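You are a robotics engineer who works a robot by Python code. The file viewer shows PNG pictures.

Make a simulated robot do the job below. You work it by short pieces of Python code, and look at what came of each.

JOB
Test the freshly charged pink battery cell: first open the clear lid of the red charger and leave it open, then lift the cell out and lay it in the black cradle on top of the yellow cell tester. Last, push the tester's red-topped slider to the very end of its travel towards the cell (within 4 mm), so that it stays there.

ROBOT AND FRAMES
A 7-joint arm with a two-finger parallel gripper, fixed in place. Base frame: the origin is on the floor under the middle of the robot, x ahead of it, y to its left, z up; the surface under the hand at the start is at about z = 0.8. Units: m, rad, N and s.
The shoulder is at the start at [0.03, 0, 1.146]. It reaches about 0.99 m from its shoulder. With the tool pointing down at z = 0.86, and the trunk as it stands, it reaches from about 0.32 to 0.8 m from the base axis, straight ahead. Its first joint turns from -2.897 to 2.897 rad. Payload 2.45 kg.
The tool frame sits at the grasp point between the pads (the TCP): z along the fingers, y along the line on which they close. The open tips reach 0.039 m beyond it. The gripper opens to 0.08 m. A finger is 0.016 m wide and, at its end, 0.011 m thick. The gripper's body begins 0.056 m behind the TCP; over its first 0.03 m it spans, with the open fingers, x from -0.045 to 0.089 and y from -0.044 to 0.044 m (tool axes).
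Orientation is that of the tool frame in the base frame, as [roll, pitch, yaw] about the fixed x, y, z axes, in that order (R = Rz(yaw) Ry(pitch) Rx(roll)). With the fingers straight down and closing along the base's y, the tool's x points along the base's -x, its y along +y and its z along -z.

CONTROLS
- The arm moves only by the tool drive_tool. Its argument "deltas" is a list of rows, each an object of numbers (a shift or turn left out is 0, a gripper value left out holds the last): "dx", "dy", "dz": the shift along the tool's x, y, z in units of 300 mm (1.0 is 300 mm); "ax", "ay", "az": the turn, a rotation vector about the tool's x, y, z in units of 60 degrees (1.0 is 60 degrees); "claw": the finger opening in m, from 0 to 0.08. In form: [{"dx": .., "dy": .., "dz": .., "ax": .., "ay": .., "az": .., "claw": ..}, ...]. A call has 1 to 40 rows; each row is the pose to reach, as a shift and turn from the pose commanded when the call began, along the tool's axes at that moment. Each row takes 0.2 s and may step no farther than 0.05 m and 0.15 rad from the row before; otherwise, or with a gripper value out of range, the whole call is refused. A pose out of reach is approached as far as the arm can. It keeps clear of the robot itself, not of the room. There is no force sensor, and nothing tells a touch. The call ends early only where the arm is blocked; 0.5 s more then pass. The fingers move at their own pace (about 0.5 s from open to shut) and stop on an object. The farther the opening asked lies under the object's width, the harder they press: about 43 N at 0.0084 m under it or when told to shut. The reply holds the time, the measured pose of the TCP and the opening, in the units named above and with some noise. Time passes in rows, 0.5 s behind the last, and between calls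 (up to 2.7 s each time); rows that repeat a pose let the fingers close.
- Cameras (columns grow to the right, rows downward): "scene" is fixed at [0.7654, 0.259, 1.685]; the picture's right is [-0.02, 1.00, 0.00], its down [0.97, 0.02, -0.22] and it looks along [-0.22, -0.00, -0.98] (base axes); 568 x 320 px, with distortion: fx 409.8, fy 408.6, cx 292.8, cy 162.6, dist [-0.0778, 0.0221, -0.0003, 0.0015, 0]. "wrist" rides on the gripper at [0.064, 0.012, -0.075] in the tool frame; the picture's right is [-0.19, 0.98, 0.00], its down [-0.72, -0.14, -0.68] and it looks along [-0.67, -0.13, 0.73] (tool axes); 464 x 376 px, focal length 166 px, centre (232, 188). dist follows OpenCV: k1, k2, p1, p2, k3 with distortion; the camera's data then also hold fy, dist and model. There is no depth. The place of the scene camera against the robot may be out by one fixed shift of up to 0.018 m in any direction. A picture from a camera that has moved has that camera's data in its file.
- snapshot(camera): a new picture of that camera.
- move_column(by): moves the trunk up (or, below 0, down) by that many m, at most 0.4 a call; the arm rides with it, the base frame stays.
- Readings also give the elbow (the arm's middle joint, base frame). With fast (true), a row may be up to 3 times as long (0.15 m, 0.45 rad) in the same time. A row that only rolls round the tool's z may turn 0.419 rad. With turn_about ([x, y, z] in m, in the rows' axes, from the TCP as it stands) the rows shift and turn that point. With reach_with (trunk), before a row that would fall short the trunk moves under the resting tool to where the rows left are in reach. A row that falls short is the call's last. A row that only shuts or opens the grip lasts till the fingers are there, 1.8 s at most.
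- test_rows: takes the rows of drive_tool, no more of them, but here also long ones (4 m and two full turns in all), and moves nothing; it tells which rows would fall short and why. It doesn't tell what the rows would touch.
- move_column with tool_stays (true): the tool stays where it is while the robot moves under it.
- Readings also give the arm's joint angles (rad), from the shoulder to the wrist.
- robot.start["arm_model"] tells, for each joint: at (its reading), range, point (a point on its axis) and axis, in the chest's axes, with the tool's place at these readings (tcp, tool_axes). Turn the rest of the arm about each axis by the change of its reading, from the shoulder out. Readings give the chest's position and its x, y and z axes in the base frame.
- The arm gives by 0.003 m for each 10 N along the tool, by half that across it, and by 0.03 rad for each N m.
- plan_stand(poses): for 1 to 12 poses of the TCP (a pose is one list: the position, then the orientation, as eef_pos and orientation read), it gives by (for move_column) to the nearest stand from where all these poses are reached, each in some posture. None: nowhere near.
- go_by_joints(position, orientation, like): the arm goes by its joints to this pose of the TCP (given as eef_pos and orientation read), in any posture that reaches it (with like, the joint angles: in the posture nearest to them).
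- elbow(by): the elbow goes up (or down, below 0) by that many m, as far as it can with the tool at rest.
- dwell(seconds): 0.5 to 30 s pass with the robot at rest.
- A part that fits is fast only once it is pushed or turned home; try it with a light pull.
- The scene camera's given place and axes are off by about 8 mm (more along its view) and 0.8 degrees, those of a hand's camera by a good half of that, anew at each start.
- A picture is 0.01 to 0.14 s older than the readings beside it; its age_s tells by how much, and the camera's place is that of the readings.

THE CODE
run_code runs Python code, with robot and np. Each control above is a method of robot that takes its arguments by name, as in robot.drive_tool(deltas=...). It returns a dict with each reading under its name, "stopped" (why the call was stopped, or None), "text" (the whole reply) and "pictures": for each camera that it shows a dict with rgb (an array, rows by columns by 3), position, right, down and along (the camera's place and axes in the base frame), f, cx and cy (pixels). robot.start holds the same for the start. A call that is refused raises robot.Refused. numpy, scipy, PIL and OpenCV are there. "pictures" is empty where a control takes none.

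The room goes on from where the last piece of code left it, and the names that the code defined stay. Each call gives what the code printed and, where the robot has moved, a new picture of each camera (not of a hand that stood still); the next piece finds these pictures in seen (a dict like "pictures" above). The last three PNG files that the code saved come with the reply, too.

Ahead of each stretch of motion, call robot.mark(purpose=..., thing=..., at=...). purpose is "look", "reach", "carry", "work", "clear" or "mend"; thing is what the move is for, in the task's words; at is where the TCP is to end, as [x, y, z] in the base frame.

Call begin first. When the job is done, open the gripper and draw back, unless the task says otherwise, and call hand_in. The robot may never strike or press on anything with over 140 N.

Request:
begin()

```text
The code runs in /workdir/runs/start0.
time: 0.0
eef_pos: [0.5154, 0.2242, 1.1086]
orientation: [3.141, -0.001, 3.141]
width: 0.0799
joint angles: [-0.473, 0.436, -0.052, 1.752, 0.028, 0.953, 0.408]
elbow: [0.2133, 0.0938, 1.4959]
trunk travel left (down, up): [-0.175, 0.365]
chest position: [-0.0001, -0.0002, 1.1455]
chest axes: [[1.0, 0.0004, -0.0003], [-0.0004, 1.0, -0.0001], [0.0003, 0.0001, 1.0]]
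at 0 s; pictures: scene, wrist
```

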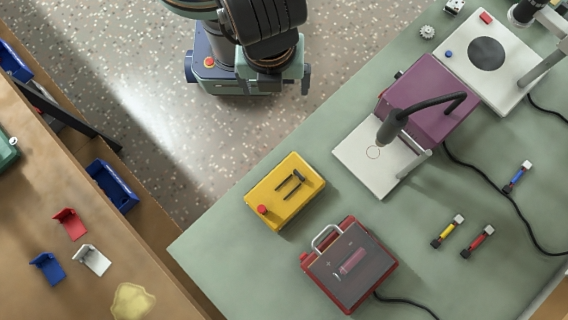

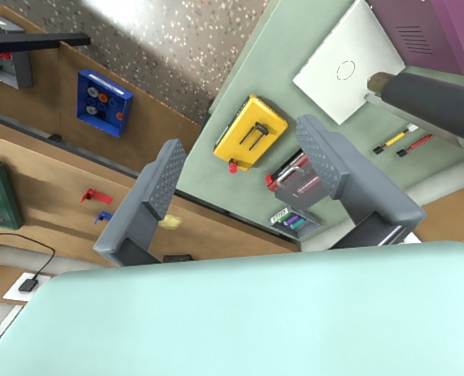

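```python
import cv2, json
from PIL import Image
s=robot.start
for k,v in s.items():
    if k!='pictures': print(k,v)
for c,p in s['pictures'].items():
    print(c,{k:v for k,v in p.items() if k!='rgb'})
def crop(p,x0,y0,x1,y1,sc,name):
    im=Image.fromarray(p['rgb'] if isinstance(p,dict) else p).crop((x0,y0,x1,y1)).resize((int((x1-x0)*sc),int((y1-y0)*sc)),Image.BICUBIC)
    im.save(name)
crop(s['pictures']['scene'],230,140,410,320,6,'a.png')
crop(s['pictures']['wrist'],200,80,360,250,6,'b.png')
crop(s['pictures']['scene'],0,0,568,320,2.5,'c.png')
```

```text
stopped None
text time: 0.0
eef_pos: [0.5154, 0.2242, 1.1086]
orientation: [3.141, -0.001, 3.141]
width: 0.0799
joint angles: [-0.473, 0.436, -0.052, 1.752, 0.028, 0.953, 0.408]
elbow: [0.2133, 0.0938, 1.4959]
trunk travel left (down, up): [-0.175, 0.365]
chest position: [-0.0001, -0.0002, 1.1455]
chest axes: [[1.0, 0.0004, -0.0003], [-0.0004, 1.0, -0.0001], [0.0003, 0.0001, 1.0]]
time 0.0
eef_pos [0.5154, 0.2242, 1.1086]
orientation [3.141, -0.001, 3.141]
width 0.0799
joint angles [-0.473, 0.436, -0.052, 1.752, 0.028, 0.953, 0.408]
elbow [0.2133, 0.0938, 1.4959]
trunk travel left (down, up) [-0.175, 0.365]
chest position [-0.0001, -0.0002, 1.1455]
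chest axes [[1.0, 0.0004, -0.0003], [-0.0004, 1.0, -0.0001], [0.0003, 0.0001, 1.0]]
arm_model {'at': [-0.47316, 0.43633, -0.05253, 1.75283, 0.02758, 0.95312, 0.40928], 'range': [[-2.86234, 2.86234], [-1.46608, 2.05949], [-2.56563, 2.56563], [0.03491, 2.56563], [-2.86234, 2.86234], [-2.00713, 2.00713], [-3.00197, 3.00197]], 'point': [[0.0297, -0.0001, -0.1728], [0.0296, -0.0001, 0.0003], [0.0754, 0.0233, 0.1106], [0.2149, 0.0924, 0.3513], [0.3251, 0.1415, 0.3141], [0.5155, 0.2242, 0.1668], [0.5155, 0.2242, 0.0968]], 'axis': [[0.0003, 0.0001, -1.0], [-0.4557, 0.8901, 0.0], [0.3759, 0.1925, 0.9064], [-0.4128, 0.9106, -0.0222], [0.7479, 0.3249, -0.5789], [-0.3983, 0.9173, 0.0003], [0.0001, 0.0004, -1.0]], 'slides': [False, False, False, False, False, False, False], 'tcp': [0.5155, 0.2242, -0.0369], 'tool_axes': [[-1.0, -0.0004, -0.0001], [-0.0004, 1.0, 0.0004], [0.0001, 0.0004, -1.0]]}
scene {'position': array([0.7654, 0.259 , 1.685 ]), 'right': array([-0.0199,  0.9998,  0.    ]), 'down': array([ 0.9749,  0.0194, -0.2218]), 'along': array([-0.2217, -0.0044, -0.9751]), 'f': 409.8, 'cx': 292.8, 'cy': 162.6, 'fy': 408.6, 'dist': array([-0.0778,  0.0221, -0.0003,  0.0015,  0.    ]), 'model': 'radial', 'age_s': 0.091}
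wrist {'position': array([0.4528, 0.2363, 1.1841]), 'right': array([ 1.922e-01,  9.814e-01, -2.000e-04]), 'down': array([ 0.7193, -0.1407,  0.6803]), 'along': array([ 0.6676, -0.131 , -0.733 ]), 'f': 166.5, 'cx': 232.0, 'cy': 188.0, 'age_s': 0.032}
at 0 s; pictures: a.png, b.png, c.png
```

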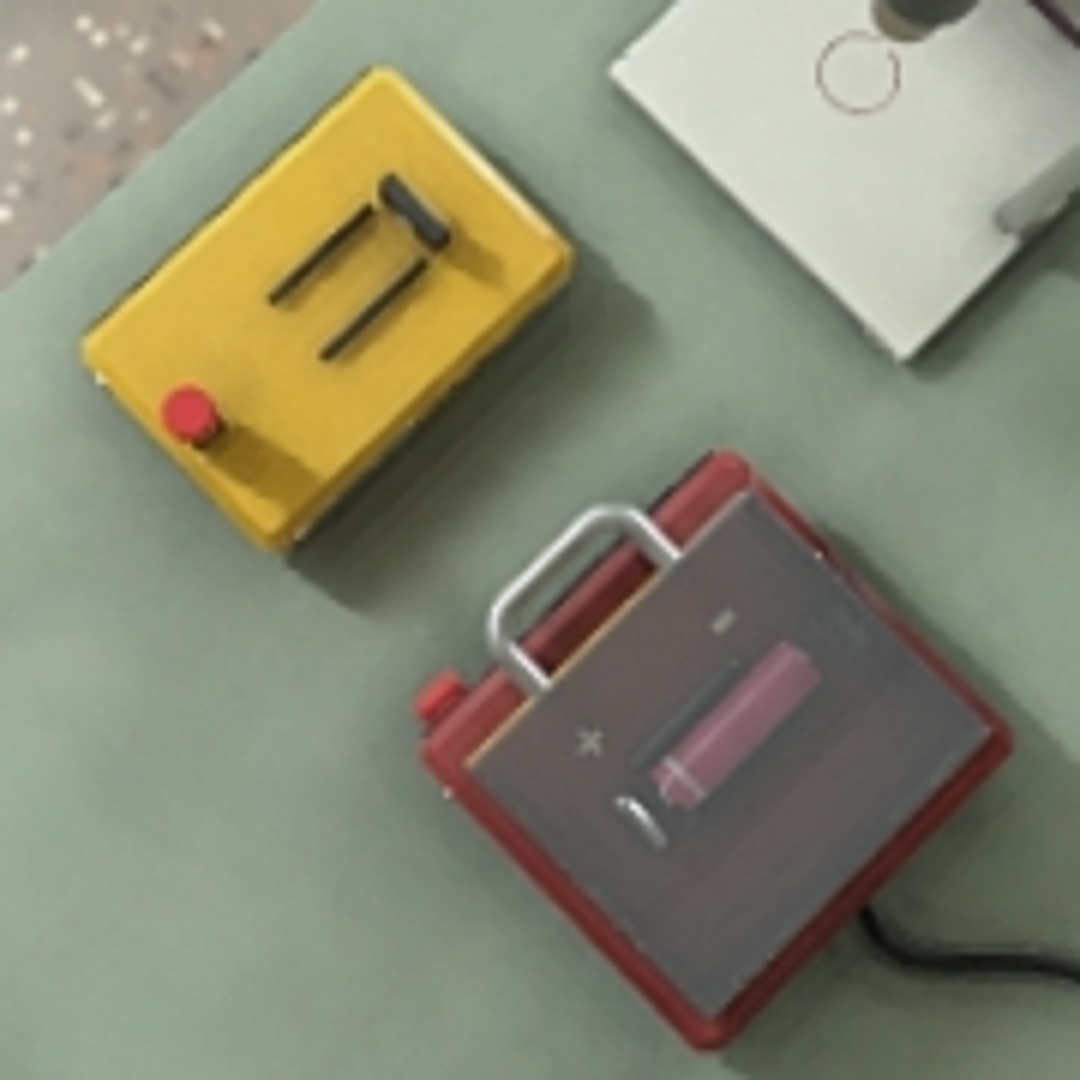

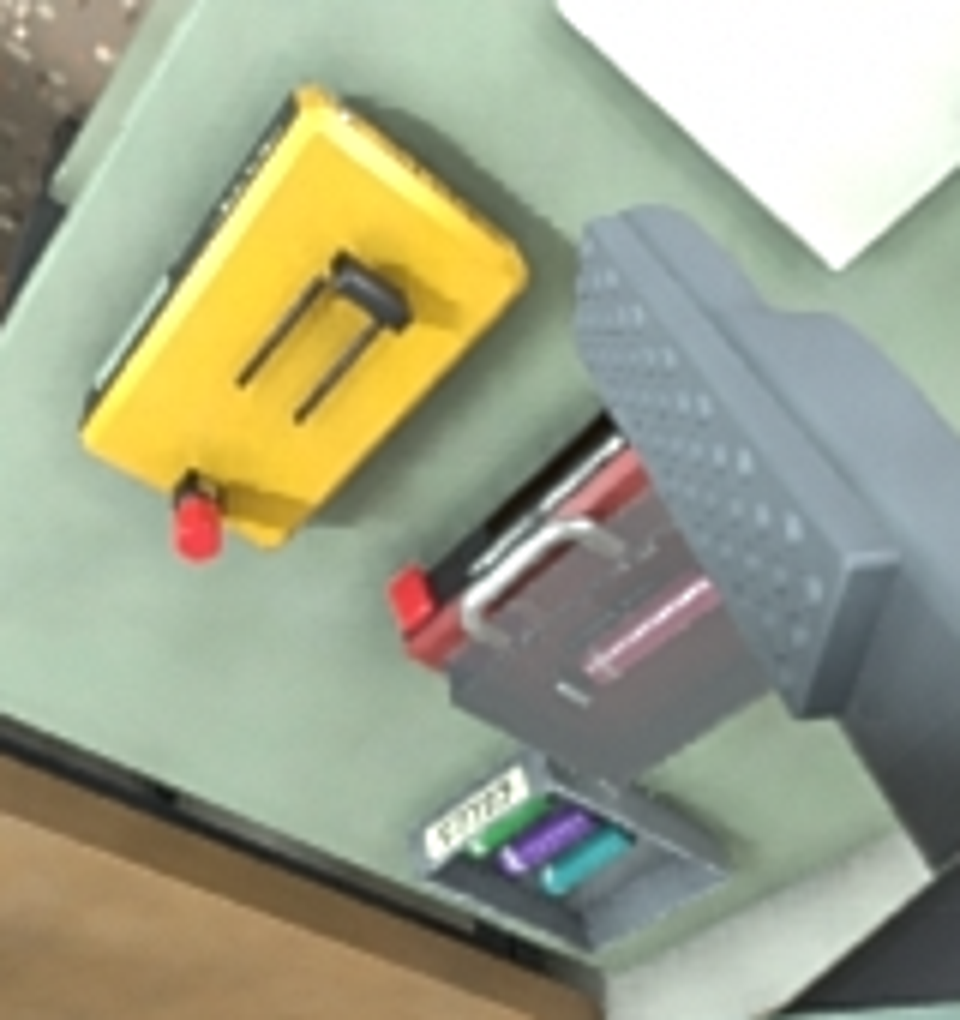

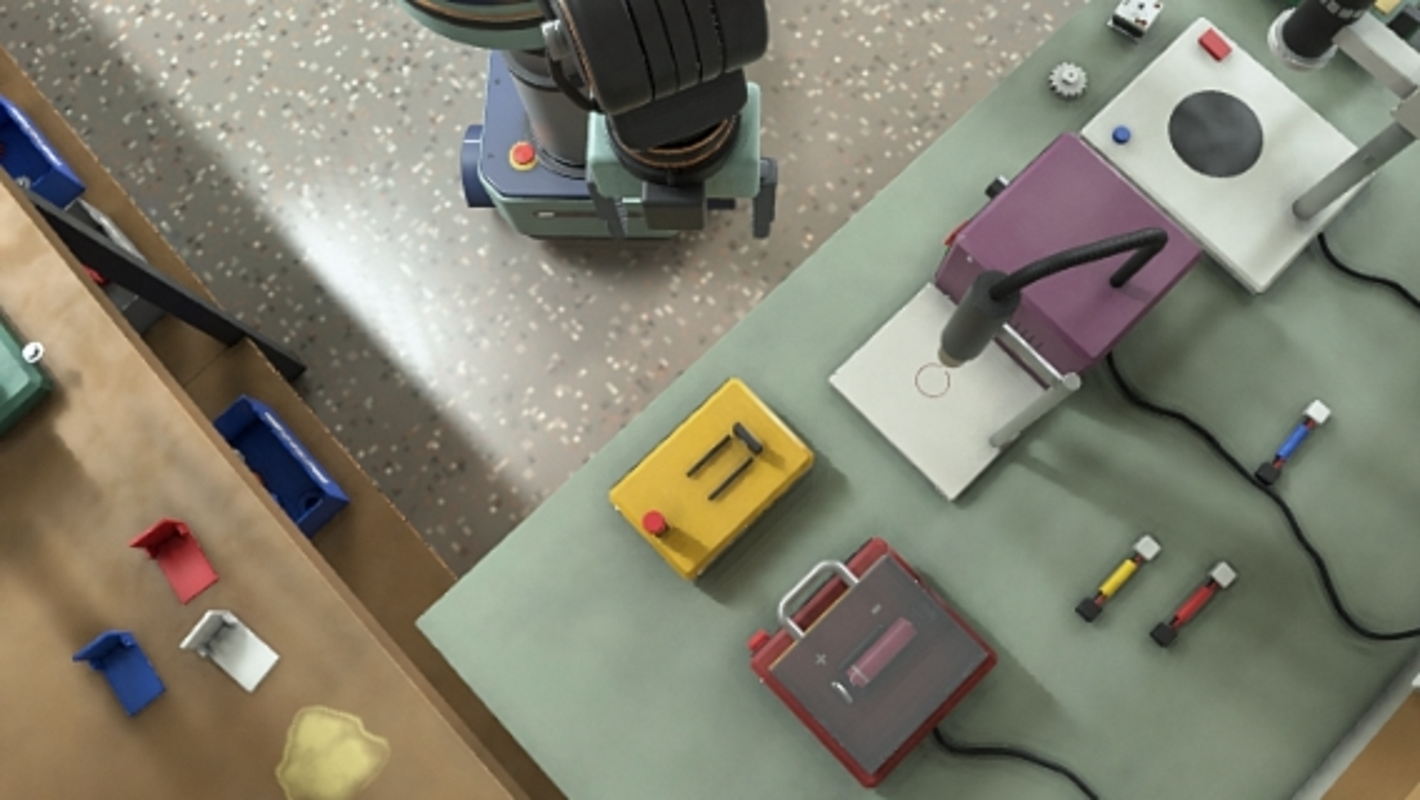

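```python
from scipy.spatial.transform import Rotation as Rot
np.set_printoptions(precision=4,suppress=True)
def avg(cam,n=8):
    ps=[robot.snapshot(camera=cam)['pictures'][cam] for _ in range(n)]
    p=dict(ps[0]); p['rgb']=np.clip(np.mean([q['rgb'].astype(float) for q in ps],0),0,255).astype(np.uint8)
    for k in ('position','right','down','along'): p[k]=np.mean([q[k] for q in ps],0)
    return p
def ray(p,u,v):
    K=np.array([[p['f'],0,p['cx']],[0,p.get('fy',p['f']),p['cy']],[0,0,1.]])
    if 'dist' in p:
        x,y=cv2.undistortPoints(np.array([[[u,v]]],float),K,np.array(p['dist']))[0,0]
    else: x,y=(u-p['cx'])/p['f'],(v-p['cy'])/p['f']
    d=x*np.array(p['right'])+y*np.array(p['down'])+np.array(p['along'])
    return np.array(p['position']),d/np.linalg.norm(d)
def onz(p,u,v,z):
    o,d=ray(p,u,v); return o+d*(z-o[2])/d[2]
def proj(p,X):
    X=np.atleast_2d(X)-p['position']
    c=np.stack([X@p['right'],X@p['down'],X@p['along']],1)
    x,y=c[:,0]/c[:,2],c[:,1]/c[:,2]
    if 'dist' in p:
        k1,k2,p1,p2,k3=p['dist']; r2=x*x+y*y; g=1+k1*r2+k2*r2*r2+k3*r2**3
        x,y=x*g+2*p1*x*y+p2*(r2+2*x*x), y*g+p1*(r2+2*y*y)+2*p2*x*y
    return np.stack([x*p['f']+p['cx'],y*p.get('fy',p['f'])+p['cy']],1)
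def tri(*obs):
    A=np.zeros((3,3));b=np.zeros(3);R=[ray(*o) for o in obs]
    for o,d in R:
        M=np.eye(3)-np.outer(d,d);A+=M;b+=M@o
    X=np.linalg.solve(A,b)
    return X,[round(float(np.linalg.norm(np.cross(X-o,d))),4) for o,d in R]
S0=avg('scene',10);W0=avg('wrist',10)
print(robot.snapshot(camera='wrist')['text'])
crop(S0,290,200,410,320,9,'a.png')
crop(W0,250,135,340,245,10,'b.png')
crop(S0,235,140,335,240,10,'c.png')
```

```text
taken
at 0 s; pictures: a.png, b.png, c.png
```

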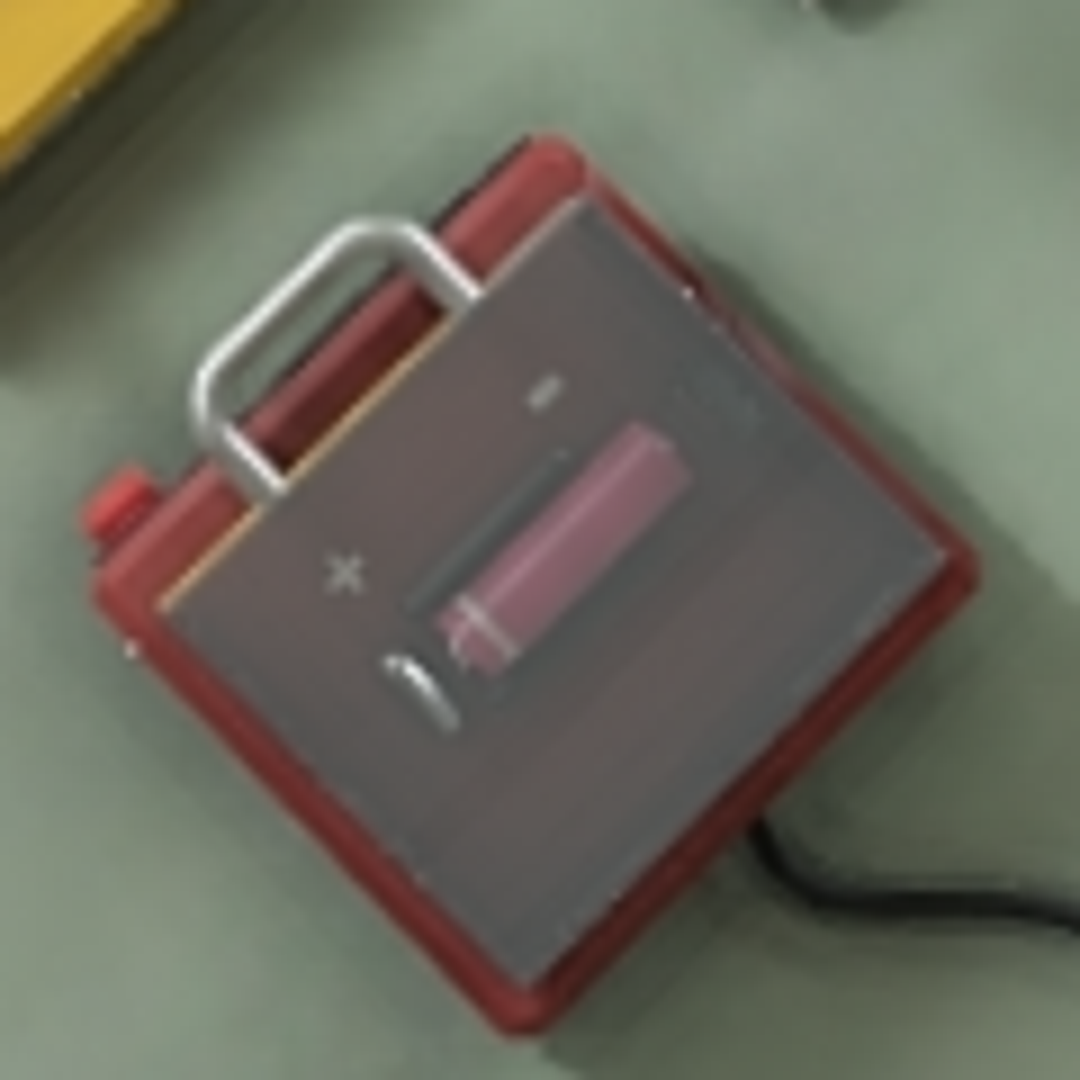

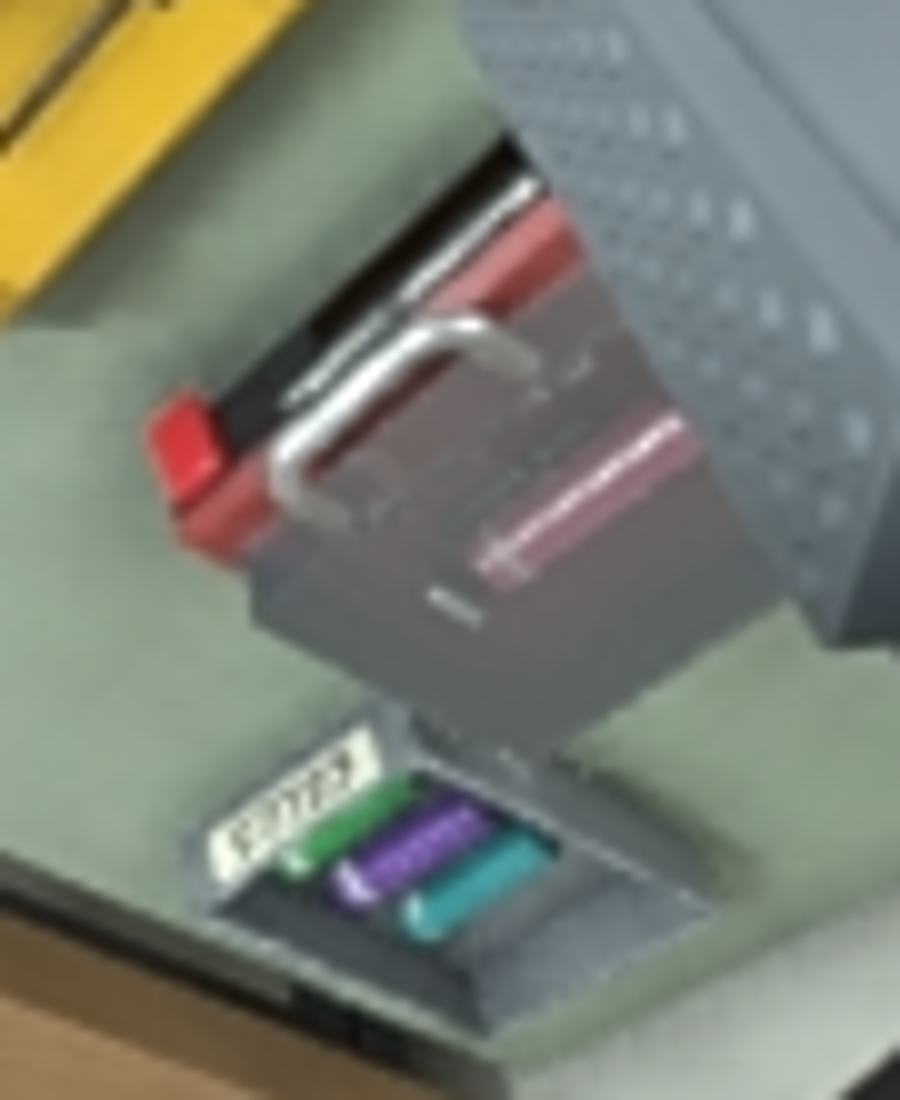

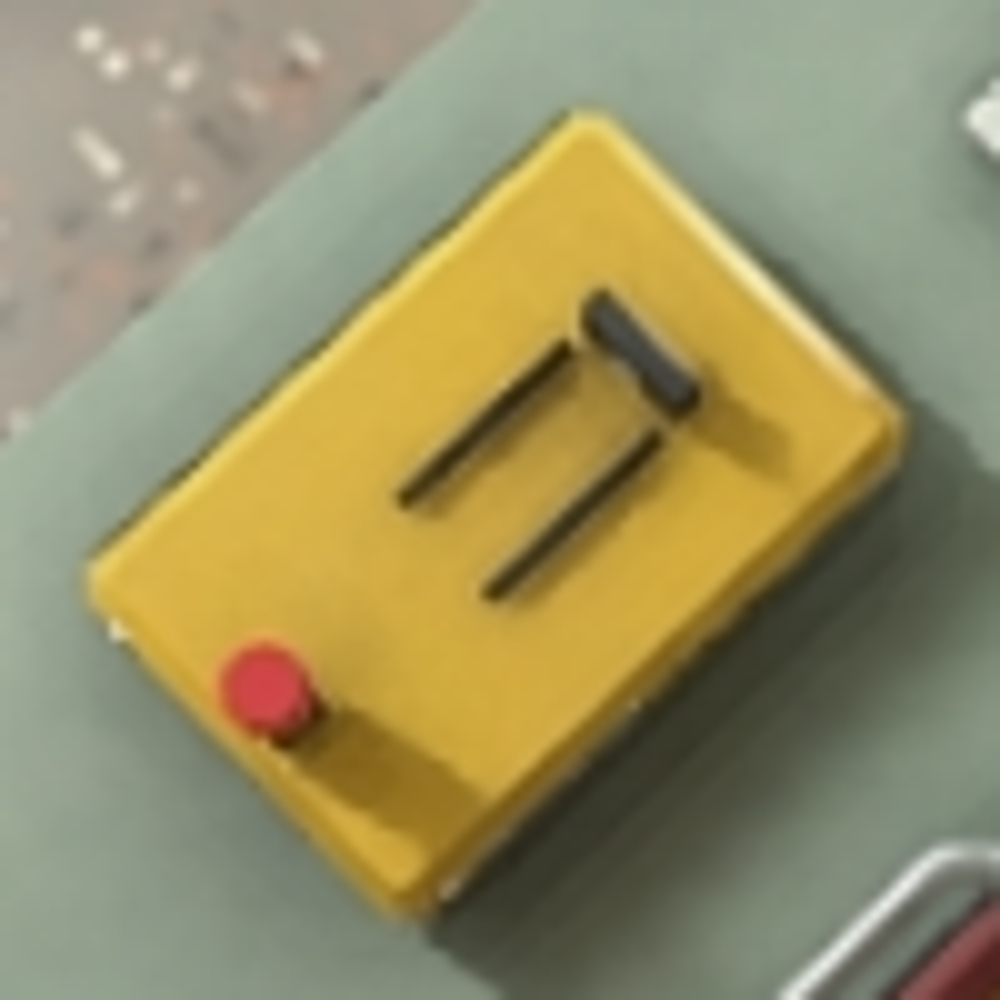

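```python
def sa(x,y): return (S0,290+x/9,200+y/9)
def sc_(x,y): return (S0,235+x/10,140+y/10)
def wb(x,y): return (W0,250+x/10,135+y/10)
def w6(x,y): return (W0,200+x/6,80+y/6)
def s25(x,y): return (S0,x/2.5,y/2.5)
F={
'slider top':(sc_(265,688),w6(198,538)),
'rail1 end':(sc_(402,497),w6(241,384)),
'rail2 end':(sc_(490,593),w6(300,420)),
'rail1 st':(sc_(570,345),w6(322,281)),
'rail2 st':(sc_(658,437),w6(380,325)),
'stop':(sc_(640,350),w6(370,292)),
'tester c1':(sc_(95,585),w6(88,440)),
'tester c2':(sc_(400,895),w6(275,543)),
'tester c3':(sc_(890,420),w6(520,270)),
'handle L':(sa(203,400),wb(283,468)),
'handle R':(sa(380,225),wb(455,322)),
'handle Lroot':(sa(280,495),wb(345,525)),
'handle Rroot':(sa(475,303),wb(535,370)),
'lid FL':(sa(160,608),wb(252,622)),
'lid BL':(sa(525,985),wb(520,770)),
'cell +':(sa(470,645),wb(495,570)),
'btn':(sa(120,505),wb(185,450)),
'white c':(s25(830,378),(W0,293.5,80.5)),
'white c2':(s25(952,498),w6(838,268)),
'circle':(s25(933,380),(W0,346,70.5)),
}
for k,v in F.items(): print(k,*tri(*v))
```

```text
slider top [0.6767 0.195  0.8772] [0.0004, 0.0004]
rail1 end [0.6331 0.2197 0.8462] [0.0003, 0.0003]
rail2 end [0.6526 0.2388 0.8455] [0.0002, 0.0002]
rail1 st [0.6002 0.2535 0.8458] [0.0005, 0.0005]
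rail2 st [0.6196 0.2721 0.8467] [0.0006, 0.0006]
stop [0.6029 0.2683 0.8554] [0.0003, 0.0003]
tester c1 [0.6513 0.1554 0.8354] [0.0004, 0.0004]
tester c2 [0.7145 0.2214 0.8378] [0.0001, 0.0001]
tester c3 [0.6133 0.3216 0.8376] [0.0002, 0.0002]
handle L [0.7439 0.2977 0.8662] [0.0003, 0.0003]
handle R [0.705  0.3366 0.8674] [0.0007, 0.0007]
handle Lroot [0.7642 0.3136 0.8688] [0.0006, 0.0006]
handle Rroot [0.7219 0.3565 0.8685] [0.0001, 0.0001]
lid FL [0.7884 0.2879 0.8758] [0.0003, 0.0003]
lid BL [0.8652 0.3643 0.8767] [0.0015, 0.0015]
cell + [0.7956 0.3554 0.8619] [0.0007, 0.0007]
btn [0.767  0.2796 0.8276] [0.001, 0.001]
white c [0.5397 0.3398 0.8114] [0.0011, 0.0011]
white c2 [0.645  0.444  0.8158] [0.0009, 0.0009]
circle [0.5409 0.4303 0.817 ] [0.0003, 0.0003]
at 0 s; pictures: none, as the robot has not moved
```

```python
crop(W0,340,20,464,160,7,'a.png'); crop(S0,360,70,490,200,8,'b.png'); crop(W0,80,100,440,280,3.5,'c.png')
print('nozzle',*tri(s25(950,358),(W0,376,83)))
print('pole base',onz(S0,998/2.5,440/2.5,0.815))
for n,(x,y) in dict(FL=(160,608),FR=(592,193),BR=(948,555),BL=(525,985)).items(): print(n,onz(*sa(x,y),0.876))
for n,(x,y) in dict(FL=(88,590),FR=(550,130),BR=(985,570),BL=(520,1040)).items(): print('body',n,onz(*sa(x,y),0.843))
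for n,(x,y) in dict(a=(205,385),b=(350,230),c=(280,495),d=(475,303)).items(): print('handle',n,onz(*sa(x,y),0.867))
for n,(x,y) in dict(a=(463,648),b=(665,447)).items(): print('cell',n,onz(*sa(x,y),0.858))
R0=Rot.from_euler('xyz',[np.pi,0,np.pi])
cmd={'p':np.array([0.5155,0.2242,1.1086]),'R':R0,'claw':0.08}
def rows_of(path,base=None):
    b=base or cmd; out=[]
    for p,R,c in path:
        d=b['R'].inv().apply(np.array(p)-b['p'])/0.3; a=(b['R'].inv()*R).as_rotvec()/(np.pi/3)
        out.append(dict(dx=float(d[0]),dy=float(d[1]),dz=float(d[2]),ax=float(a[0]),ay=float(a[1]),az=float(a[2]),claw=float(c)))
    return out
def frame(ang):
    a=np.radians(ang); return np.array([np.cos(a),np.sin(a),0]),np.array([-np.sin(a),np.cos(a),0])
Z=np.array([0,0,1.])
def ori(U,V,tilt):
    t=np.radians(tilt); z=U*np.sin(t)-Z*np.cos(t); x=V; y=np.cross(z,x)
    return Rot.from_matrix(np.stack([x,y,z],1))
U,V=frame(45)
H=np.array([0.7245,0.317,0.867])
def pose6(p,R): return [float(x) for x in list(p)+list(R.as_euler('xyz'))]
def tcp_for(pt,R,ahead): return pt-R.apply([0,0,ahead])
Rg=ori(U,V,45)
print(Rg.as_matrix())
hinge=H+0.135*U-0.02*Z
path=[(tcp_for(H,Rg,0.08),Rg,0.03),(tcp_for(H,Rg,0.03),Rg,0.03)]
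for th in (30,60,90,105,115):
    Q=Rot.from_rotvec(V*np.radians(th)); pt=hinge+Q.apply(H-hinge); print(th,pt)
    path.append((tcp_for(pt,Rg,0.03),Rg,0.03))
print(robot.test_rows(deltas=rows_of(path))['text'])
for t in (10,15,20,25):
    R=ori(U,V,t); print(t,robot.test_rows(deltas=rows_of([(tcp_for(np.array([0.775,0.378,0.858]),R,0.033),R,0.03)]))['text'])
```

```text
nozzle [0.5445 0.4281 0.9058] [0.0013, 0.0013]
pole base [0.5929 0.4865 0.815 ]
FL [0.7884 0.2882 0.876 ]
FR [0.698  0.3815 0.876 ]
BR [0.7746 0.4574 0.876 ]
BL [0.8649 0.3658 0.876 ]
body FL [0.7857 0.2733 0.843 ]
body FR [0.681 0.377 0.843]
body BR [0.7782 0.4738 0.843 ]
body BL [0.8806 0.3691 0.843 ]
handle a [0.7407 0.2977 0.867 ]
handle b [0.7063 0.3293 0.867 ]
handle c [0.7641 0.3143 0.867 ]
handle d [0.7218 0.3568 0.867 ]
cell a [0.7963 0.355  0.858 ]
cell b [0.7522 0.3997 0.858 ]
[[-0.7071  0.5     0.5   ]
 [ 0.7071  0.5     0.5   ]
 [ 0.      0.7071 -0.7071]]
30 [0.7444 0.3369 0.9318]
60 [0.7845 0.377  0.9739]
90 [0.8341 0.4266 0.982 ]
105 [0.8583 0.4508 0.9722]
115 [0.8731 0.4656 0.9609]
would fall short: row 6, 7 (row 6: the arm is stretched; short by 0.004 m and 0.0 rad; no clear posture reaches the last pose from here; with reach_with the robot looks for a place from which the rows are in reach)
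10 would fall short: row 1 (row 1: the arm is stretched; short by 0.019 m and 0.035 rad; no clear posture reaches the last pose from here; it does with the tool turned by [0.367, -0.367, 0.0] rad about the base axes; with reach_with the robot looks for a place from which the rows are in reach)
15 every row is in reach
20 every row is in reach
25 every row is in reach
at 0 s; pictures: scene, wrist, a.png, b.png, c.png
```

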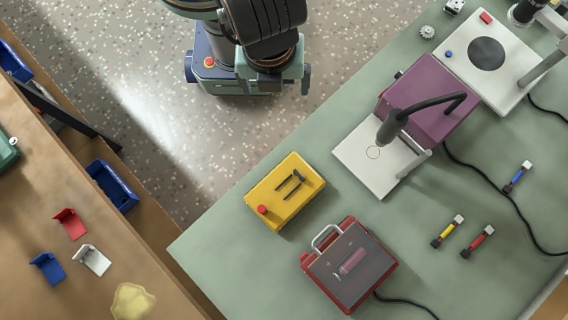

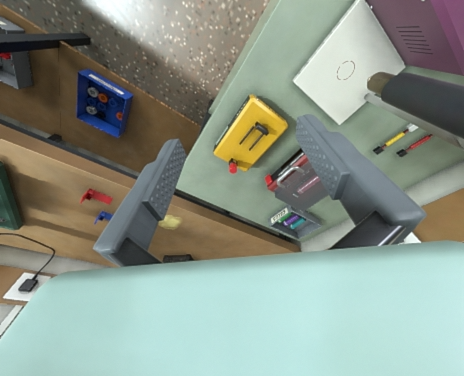

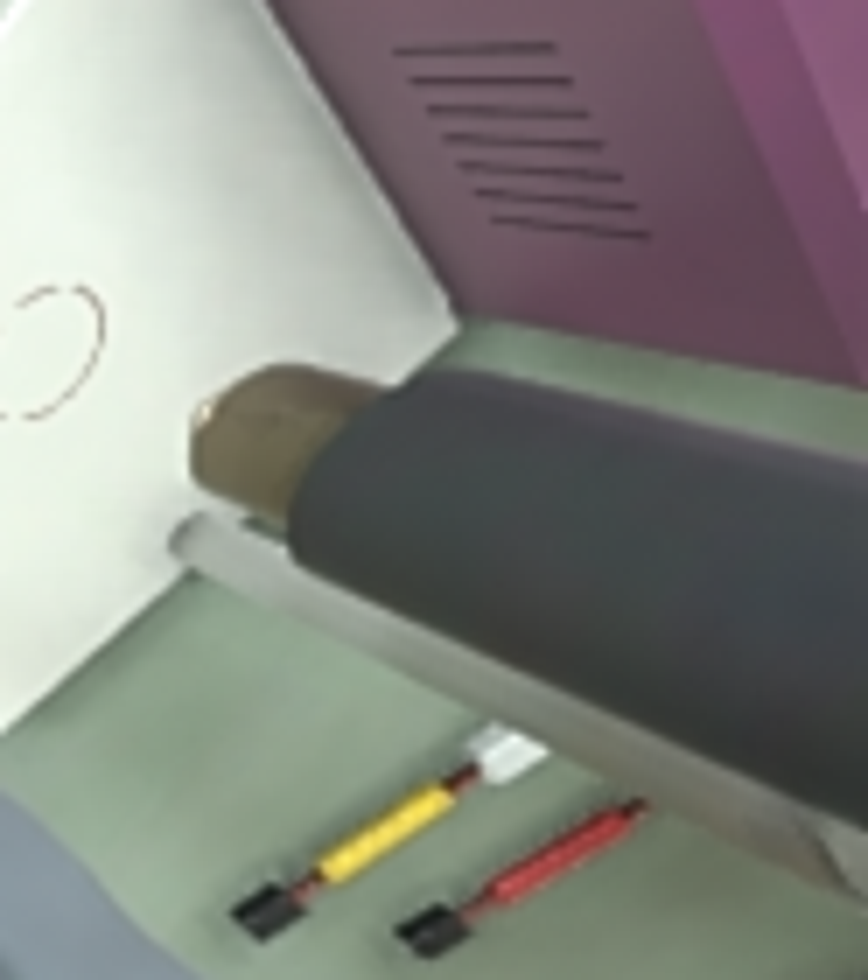

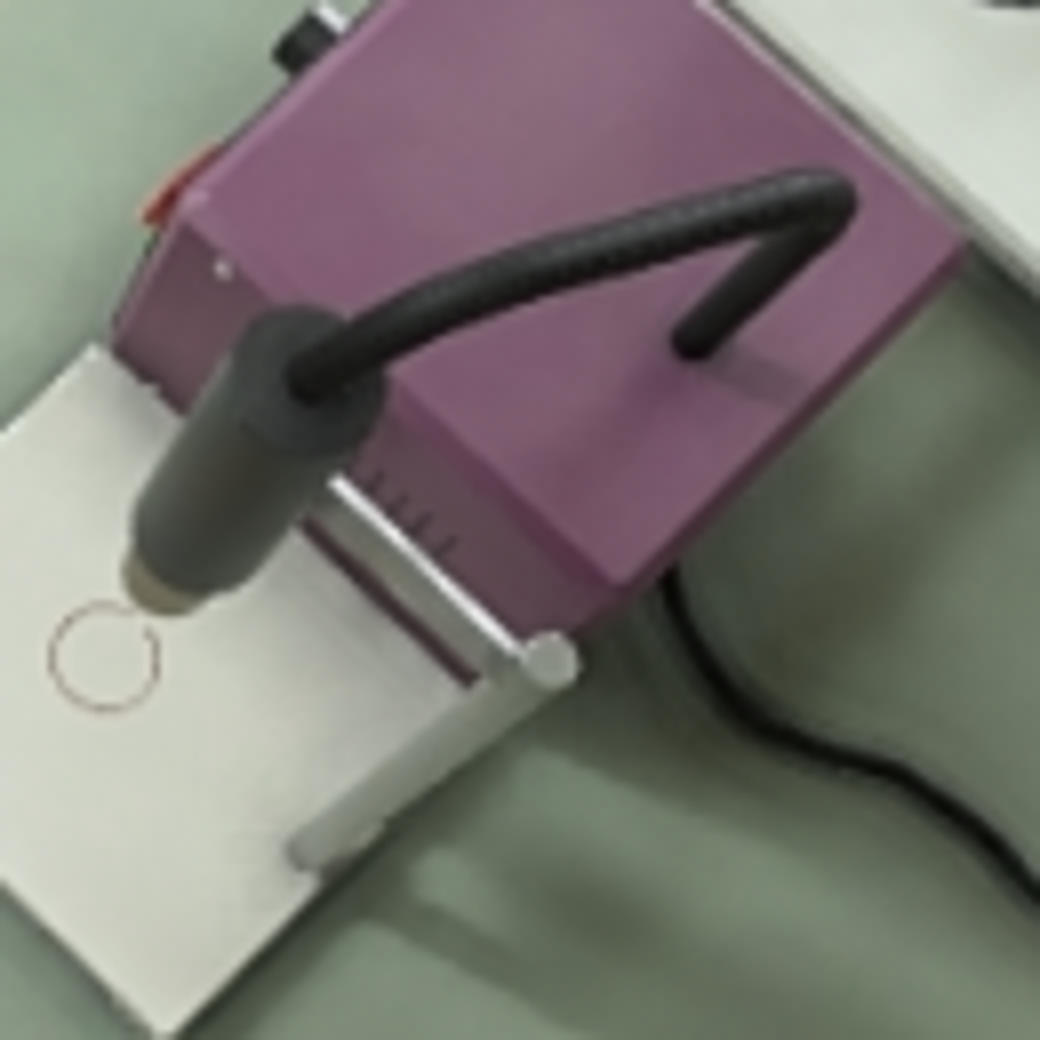

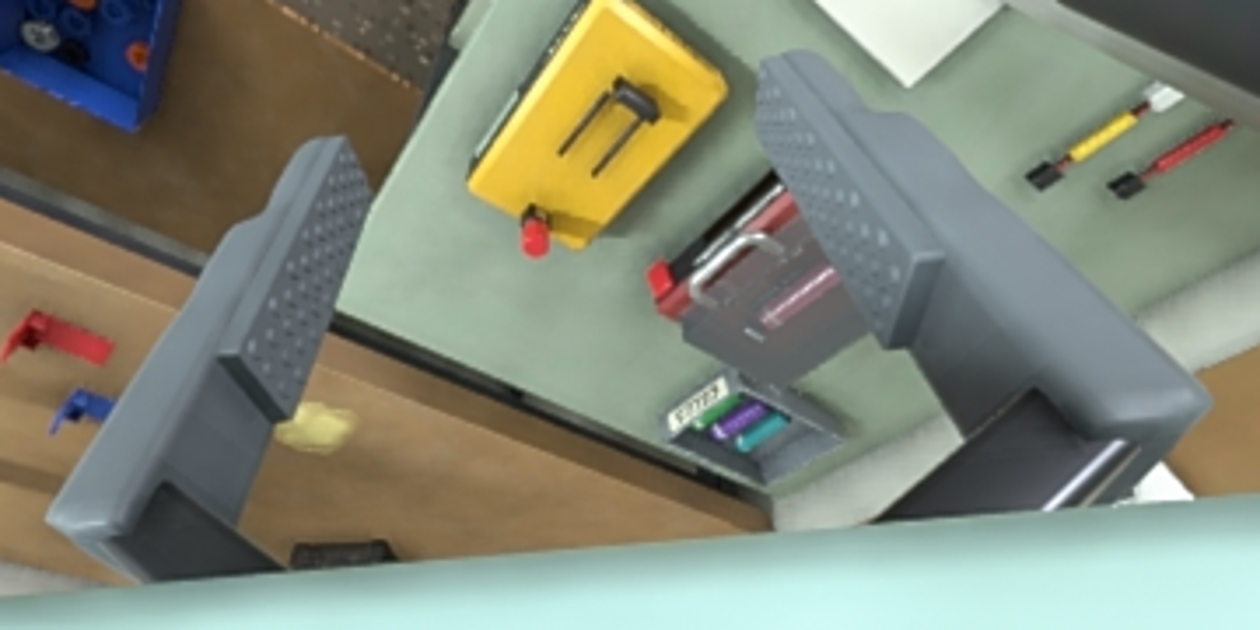

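```python
def toolcam(p,pos,R):
    q=dict(p); q['position']=R.inv().apply(p['position']-pos)
    for k in ('right','down','along'): q[k]=R.inv().apply(p[k])
    return q
print(W0['position'],W0['right'],W0['down'],W0['along'])
T0=toolcam(W0,cmd['p'],cmd['R']); print(T0['position'],T0['right'],T0['down'],T0['along'])
def onplane(p,u,v,n,c):
    o,d=ray(p,u,v); n=np.array(n,float); return o+d*(c-o@n)/(d@n)
for n,(x,y),yy in [('L tip near',(345,137),-.04),('L tip far',(374,195),-.04),('L root near',(240,354),-.04),('L root far',(292,417),-.04),('R tip near',(760,65),.04),('R tip far',(757,135),.04),('R root near',(915,262),.04),('R root far',(886,348),.04)]:
    print(n,onplane(T0,80+x/3.5,100+y/3.5,[0,1,0],yy))
for t in (45,50,55):
  Rg=ori(U,V,t)
  path=[(tcp_for(H,Rg,0.08),Rg,0.03),(tcp_for(H,Rg,0.03),Rg,0.03)]
  for th in (30,60,90,100,110,120):
    Q=Rot.from_rotvec(V*np.radians(th)); pt=hinge+Q.apply(H-hinge)
    path.append((tcp_for(pt,Rg,0.035),Rg,0.03))
  print(t,robot.test_rows(deltas=rows_of(path))['text'])
```

```text
[0.4528 0.2363 1.1841] [ 0.1922  0.9814 -0.0002] [ 0.7193 -0.1407  0.6803] [ 0.6676 -0.131  -0.733 ]
[ 0.0627  0.0121 -0.0755] [-0.1922  0.9814  0.0002] [-0.7193 -0.1407 -0.6803] [-0.6676 -0.131   0.733 ]
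L tip near [ 0.0119 -0.04    0.0446]
L tip far [-0.0044 -0.04    0.0463]
L root near [ 0.0111 -0.04   -0.0197]
L root far [-0.0044 -0.04   -0.0193]
R tip near [0.0231 0.04   0.0155]
R tip far [0.0118 0.04   0.0146]
R root near [ 0.0235  0.04   -0.0337]
R root far [ 0.0116  0.04   -0.0335]
45 would fall short: row 7, 8 (row 7: the arm is stretched; short by 0.012 m and 0.0 rad; no clear posture reaches the last pose from here; with reach_with the robot looks for a place from which the rows are in reach)
50 would fall short: row 8 (row 8: the arm is stretched; short by 0.021 m and 0.0 rad; no clear posture reaches the last pose from here; with reach_with the robot looks for a place from which the rows are in reach)
55 would fall short: row 8 (row 8: the arm is stretched; short by 0.006 m and 0.0 rad; no clear posture reaches the last pose from here; with reach_with the robot looks for a place from which the rows are in reach)
at 0 s; pictures: scene, wrist
```

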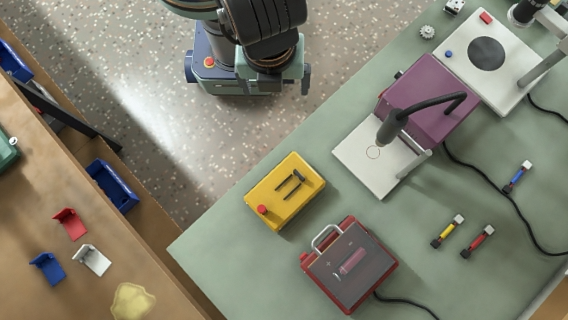

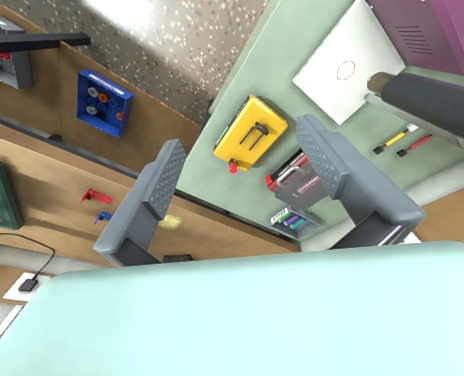

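```python
crop(W0,130,130,200,230,10,'a.png'); crop(W0,285,105,365,210,10,'b.png'); crop(S0,225,50,325,110,10,'c.png')
```

```text
at 0 s; pictures: a.png, b.png, c.png
```

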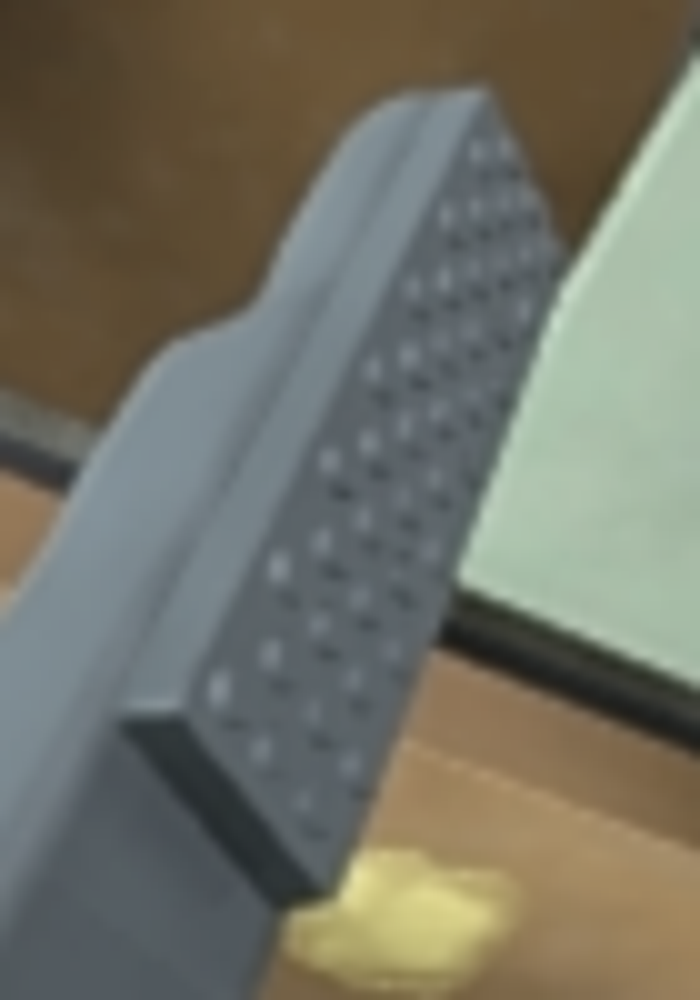

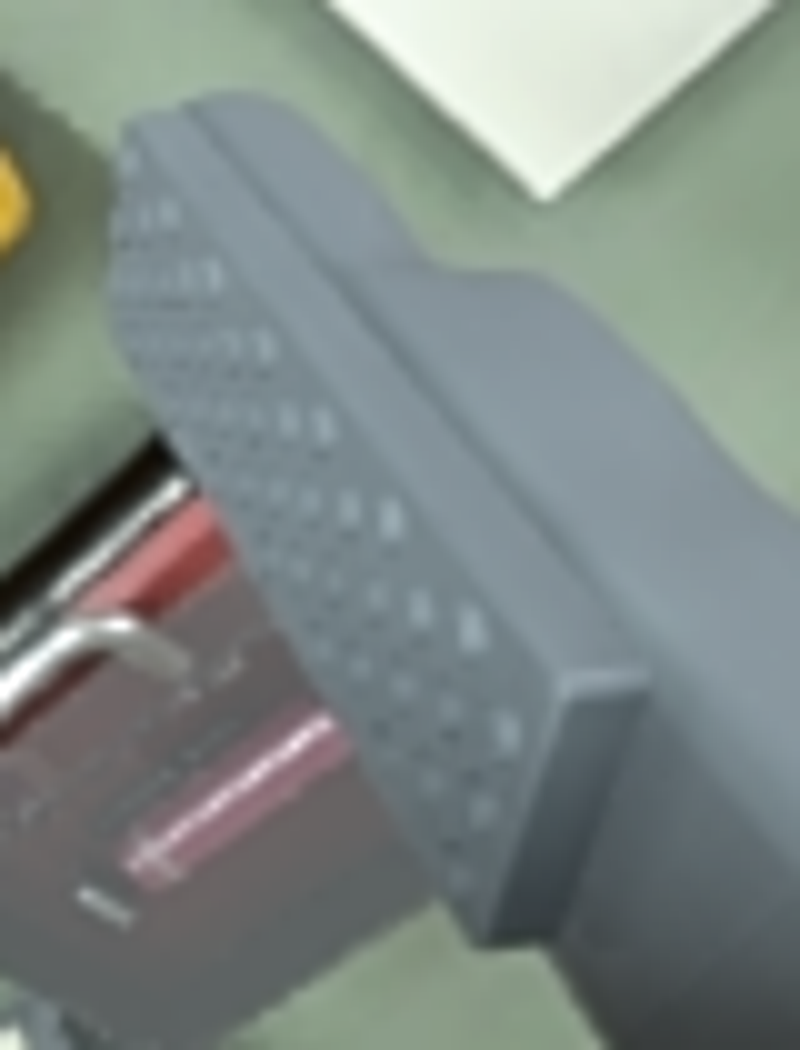

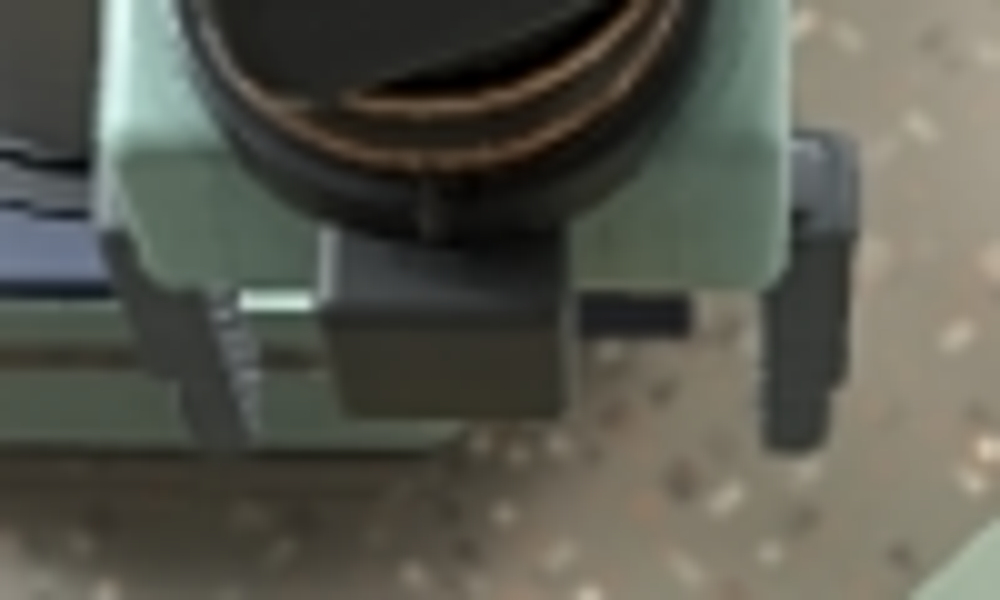

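```python
from scipy.optimize import least_squares
def adj(p,dp,dr):
    q=dict(p); q['position']=p['position']+dp; Q=Rot.from_rotvec(dr)
    for k in ('right','down','along'): q[k]=Q.apply(p[k])
    return q
Lp=np.array([(488,90),(572,265),(188,712),(335,893)])/10+[130,130]
Rp=np.array([(122,130),(106,322),(562,682),(480,945)])/10+[285,105]
def padpts(w,a,zr,zt):
    return np.array([[a,-w,zt],[-a,-w,zt],[a,-w,zr],[-a,-w,zr],[a,w,zt],[-a,w,zt],[a,w,zr],[-a,w,zr]])
for zs in (0.001,0.02):
    def res(x):
        c=adj(T0,x[:3],x[3:6]); r=(proj(c,padpts(0.04,*x[6:9]))-np.vstack([Lp,Rp])).ravel()/0.5
        return np.r_[r,x[:3]/0.005,x[3:6]/0.01,(x[8]-0.039)/zs]
    o=least_squares(res,np.r_[np.zeros(6),0.008,-0.02,0.039]); print(o.x,np.round(o.fun,1))
# scene: finger tips
print(proj(S0,cmd['p']+cmd['R'].apply([[-0.008,-0.04,0.039],[-0.008,0.04,0.039],[-0.008,0.051,0.039]])), 'seen', np.array([(250,452),(765,452),(825,452)])/10+[225,50])
```

```text
[-0.0092 -0.0056  0.0055 -0.0002  0.0002 -0.0032  0.0071 -0.0198  0.0388] [ 1.1  0.6 -0.8 -0.2 -0.2 -0.9  0.1  0.9 -0.2 -1.5  0.1  1.  -0.2  1.2
  0.1 -1.1 -1.8 -1.1  1.1 -0.   0.  -0.3 -0.2]
[-0.0092 -0.0056  0.0003 -0.0002 -0.0003 -0.0032  0.0071 -0.0249  0.0336] [ 1.   0.6 -0.8 -0.1 -0.2 -0.9  0.1  0.9 -0.1 -1.5  0.1  1.  -0.2  1.2
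  0.1 -1.1 -1.8 -1.1  0.1 -0.  -0.  -0.3 -0.3]
[[249.1085  99.8174]
 [299.081  100.6731]
 [305.9655 100.8018]] seen [[250.   95.2]
 [301.5  95.2]
 [307.5  95.2]]
at 0 s; pictures: none, as the robot has not moved
```

```python
from scipy.spatial.transform import Slerp
def ease(n): return [(1-np.cos(np.pi*(i+1)/n))/2 for i in range(n)]
def seg(p1,R1,c1,n,ctrl=None,frm=None):
    b=frm or cmd; sl=Slerp([0,1],Rot.concatenate([b['R'],R1])); out=[]
    for s in ease(n):
        P=[b['p']]+[np.array(c) for c in (ctrl or [])]+[np.array(p1)]
        while len(P)>1: P=[(1-s)*P[i]+s*P[i+1] for i in range(len(P)-1)]
        out.append((P[0],sl(min(s,1.0)),c1))
    return out
last={}
def go(path,**kw):
    r=robot.drive_tool(deltas=rows_of(path),**kw)
    cmd.update(p=np.array(path[-1][0]),R=path[-1][1],claw=path[-1][2]); last.update(r)
    Rm=Rot.from_euler('xyz',r['orientation'])
    print('stopped',r['stopped'],'t',r['time'],'pos',r['eef_pos'],'err mm',np.round((np.array(r['eef_pos'])-cmd['p'])*1000,1),'rot err',(Rm*cmd['R'].inv()).as_rotvec(),'w',r['width'],'\njoints',r['joint angles'],'chest',r['chest position'])
    return r
H=np.array([0.733,0.312,0.867]); Rg=ori(U,V,50)
pre=tcp_for(H,Rg,0.09)
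path=seg(pre,Rg,0.026,14,ctrl=[tcp_for(H,Rg,0.2)])
print(robot.test_rows(deltas=rows_of(path))['text'])
robot.mark(purpose='reach',thing='handle of the clear lid of the red charger',at=[float(x) for x in tcp_for(H,Rg,0.04)])
r=go(path)
W1=avg('wrist',8);S1=avg('scene',6)
crop(W1,0,0,464,300,3,'a.png')
```

```text
every row is in reach
stopped None t 4.1 pos [0.6854, 0.2629, 0.9268] err mm [ 1.2 -0.3  1.9] rot err [0.0028 0.0057 0.0008] w 0.0257 
joints [0.332, 1.171, 0.887, 1.707, 0.581, -0.227, 0.017] chest [0.0, -0.0002, 1.1455]
at 4 s; pictures: scene, wrist, a.png
```

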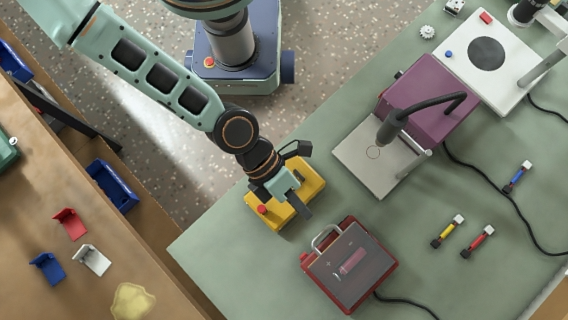

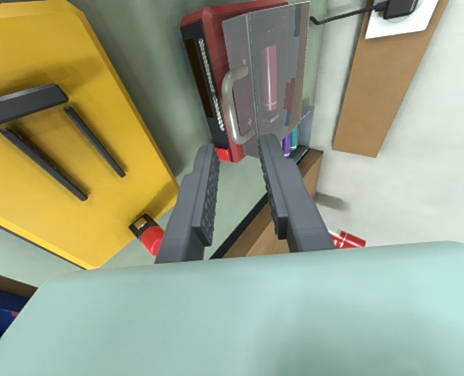

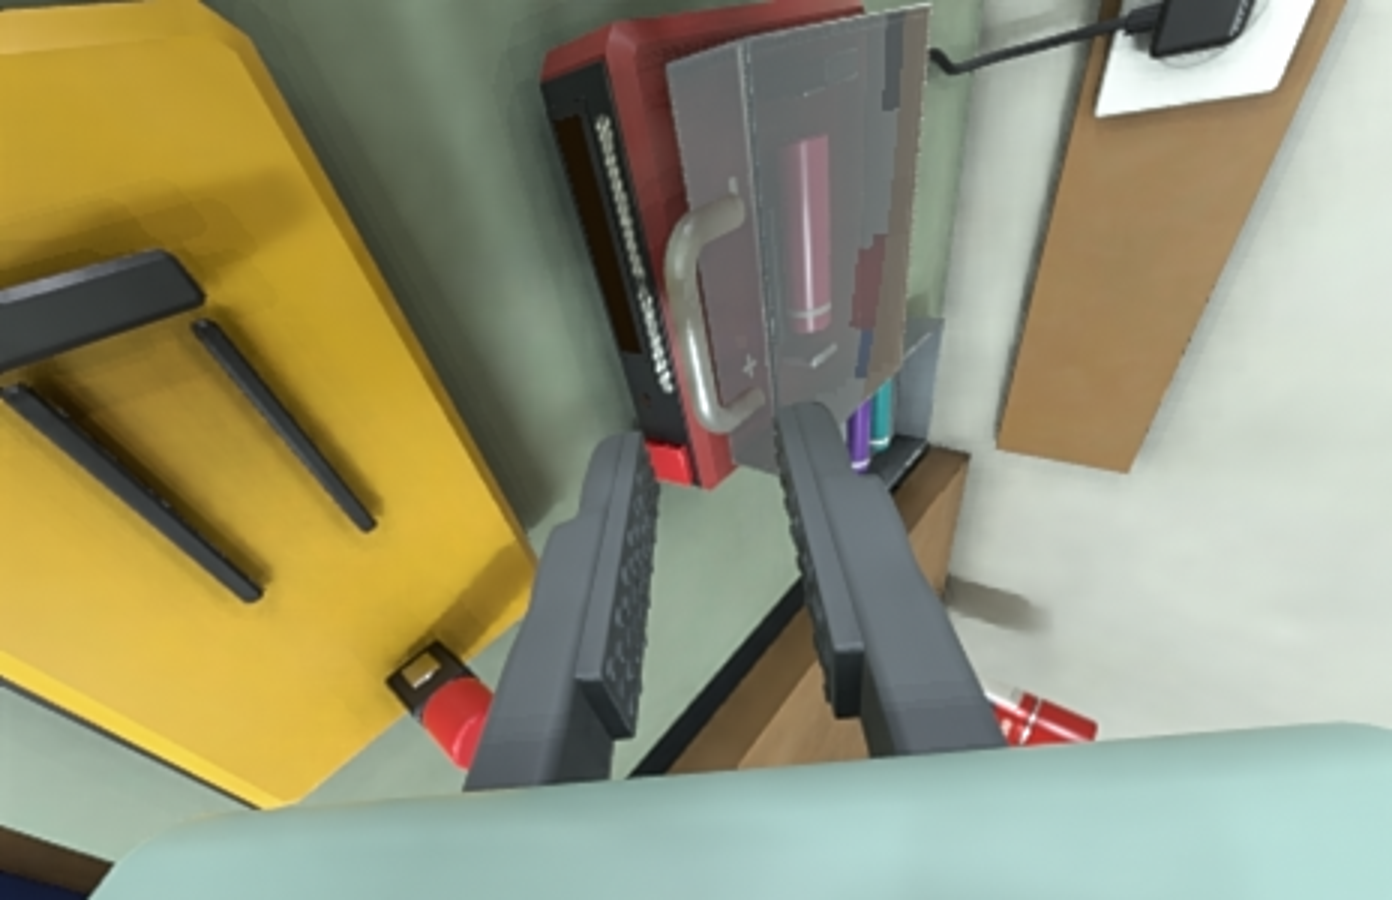

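```python
print(last['elbow'])
crop(W1,170,0,320,170,7,'a.png'); crop(W1,0,70,190,280,6,'b.png'); crop(W1,180,125,310,260,8,'c.png')
print(W1['position'],W1['right'],W1['down'],W1['along'],last['orientation'])
print(robot.snapshot(camera='wrist').keys())
```

```text
[0.4035, -0.095, 1.2844]
[0.6048 0.2723 0.9854] [0.585  0.3083 0.7502] [ 0.0781 -0.942   0.3263] [ 0.8073 -0.1322 -0.5751] [2.271, -0.006, 2.357]
dict_keys(['stopped', 'text', 'taken', 'pictures'])
at 4 s; pictures: a.png, b.png, c.png
```

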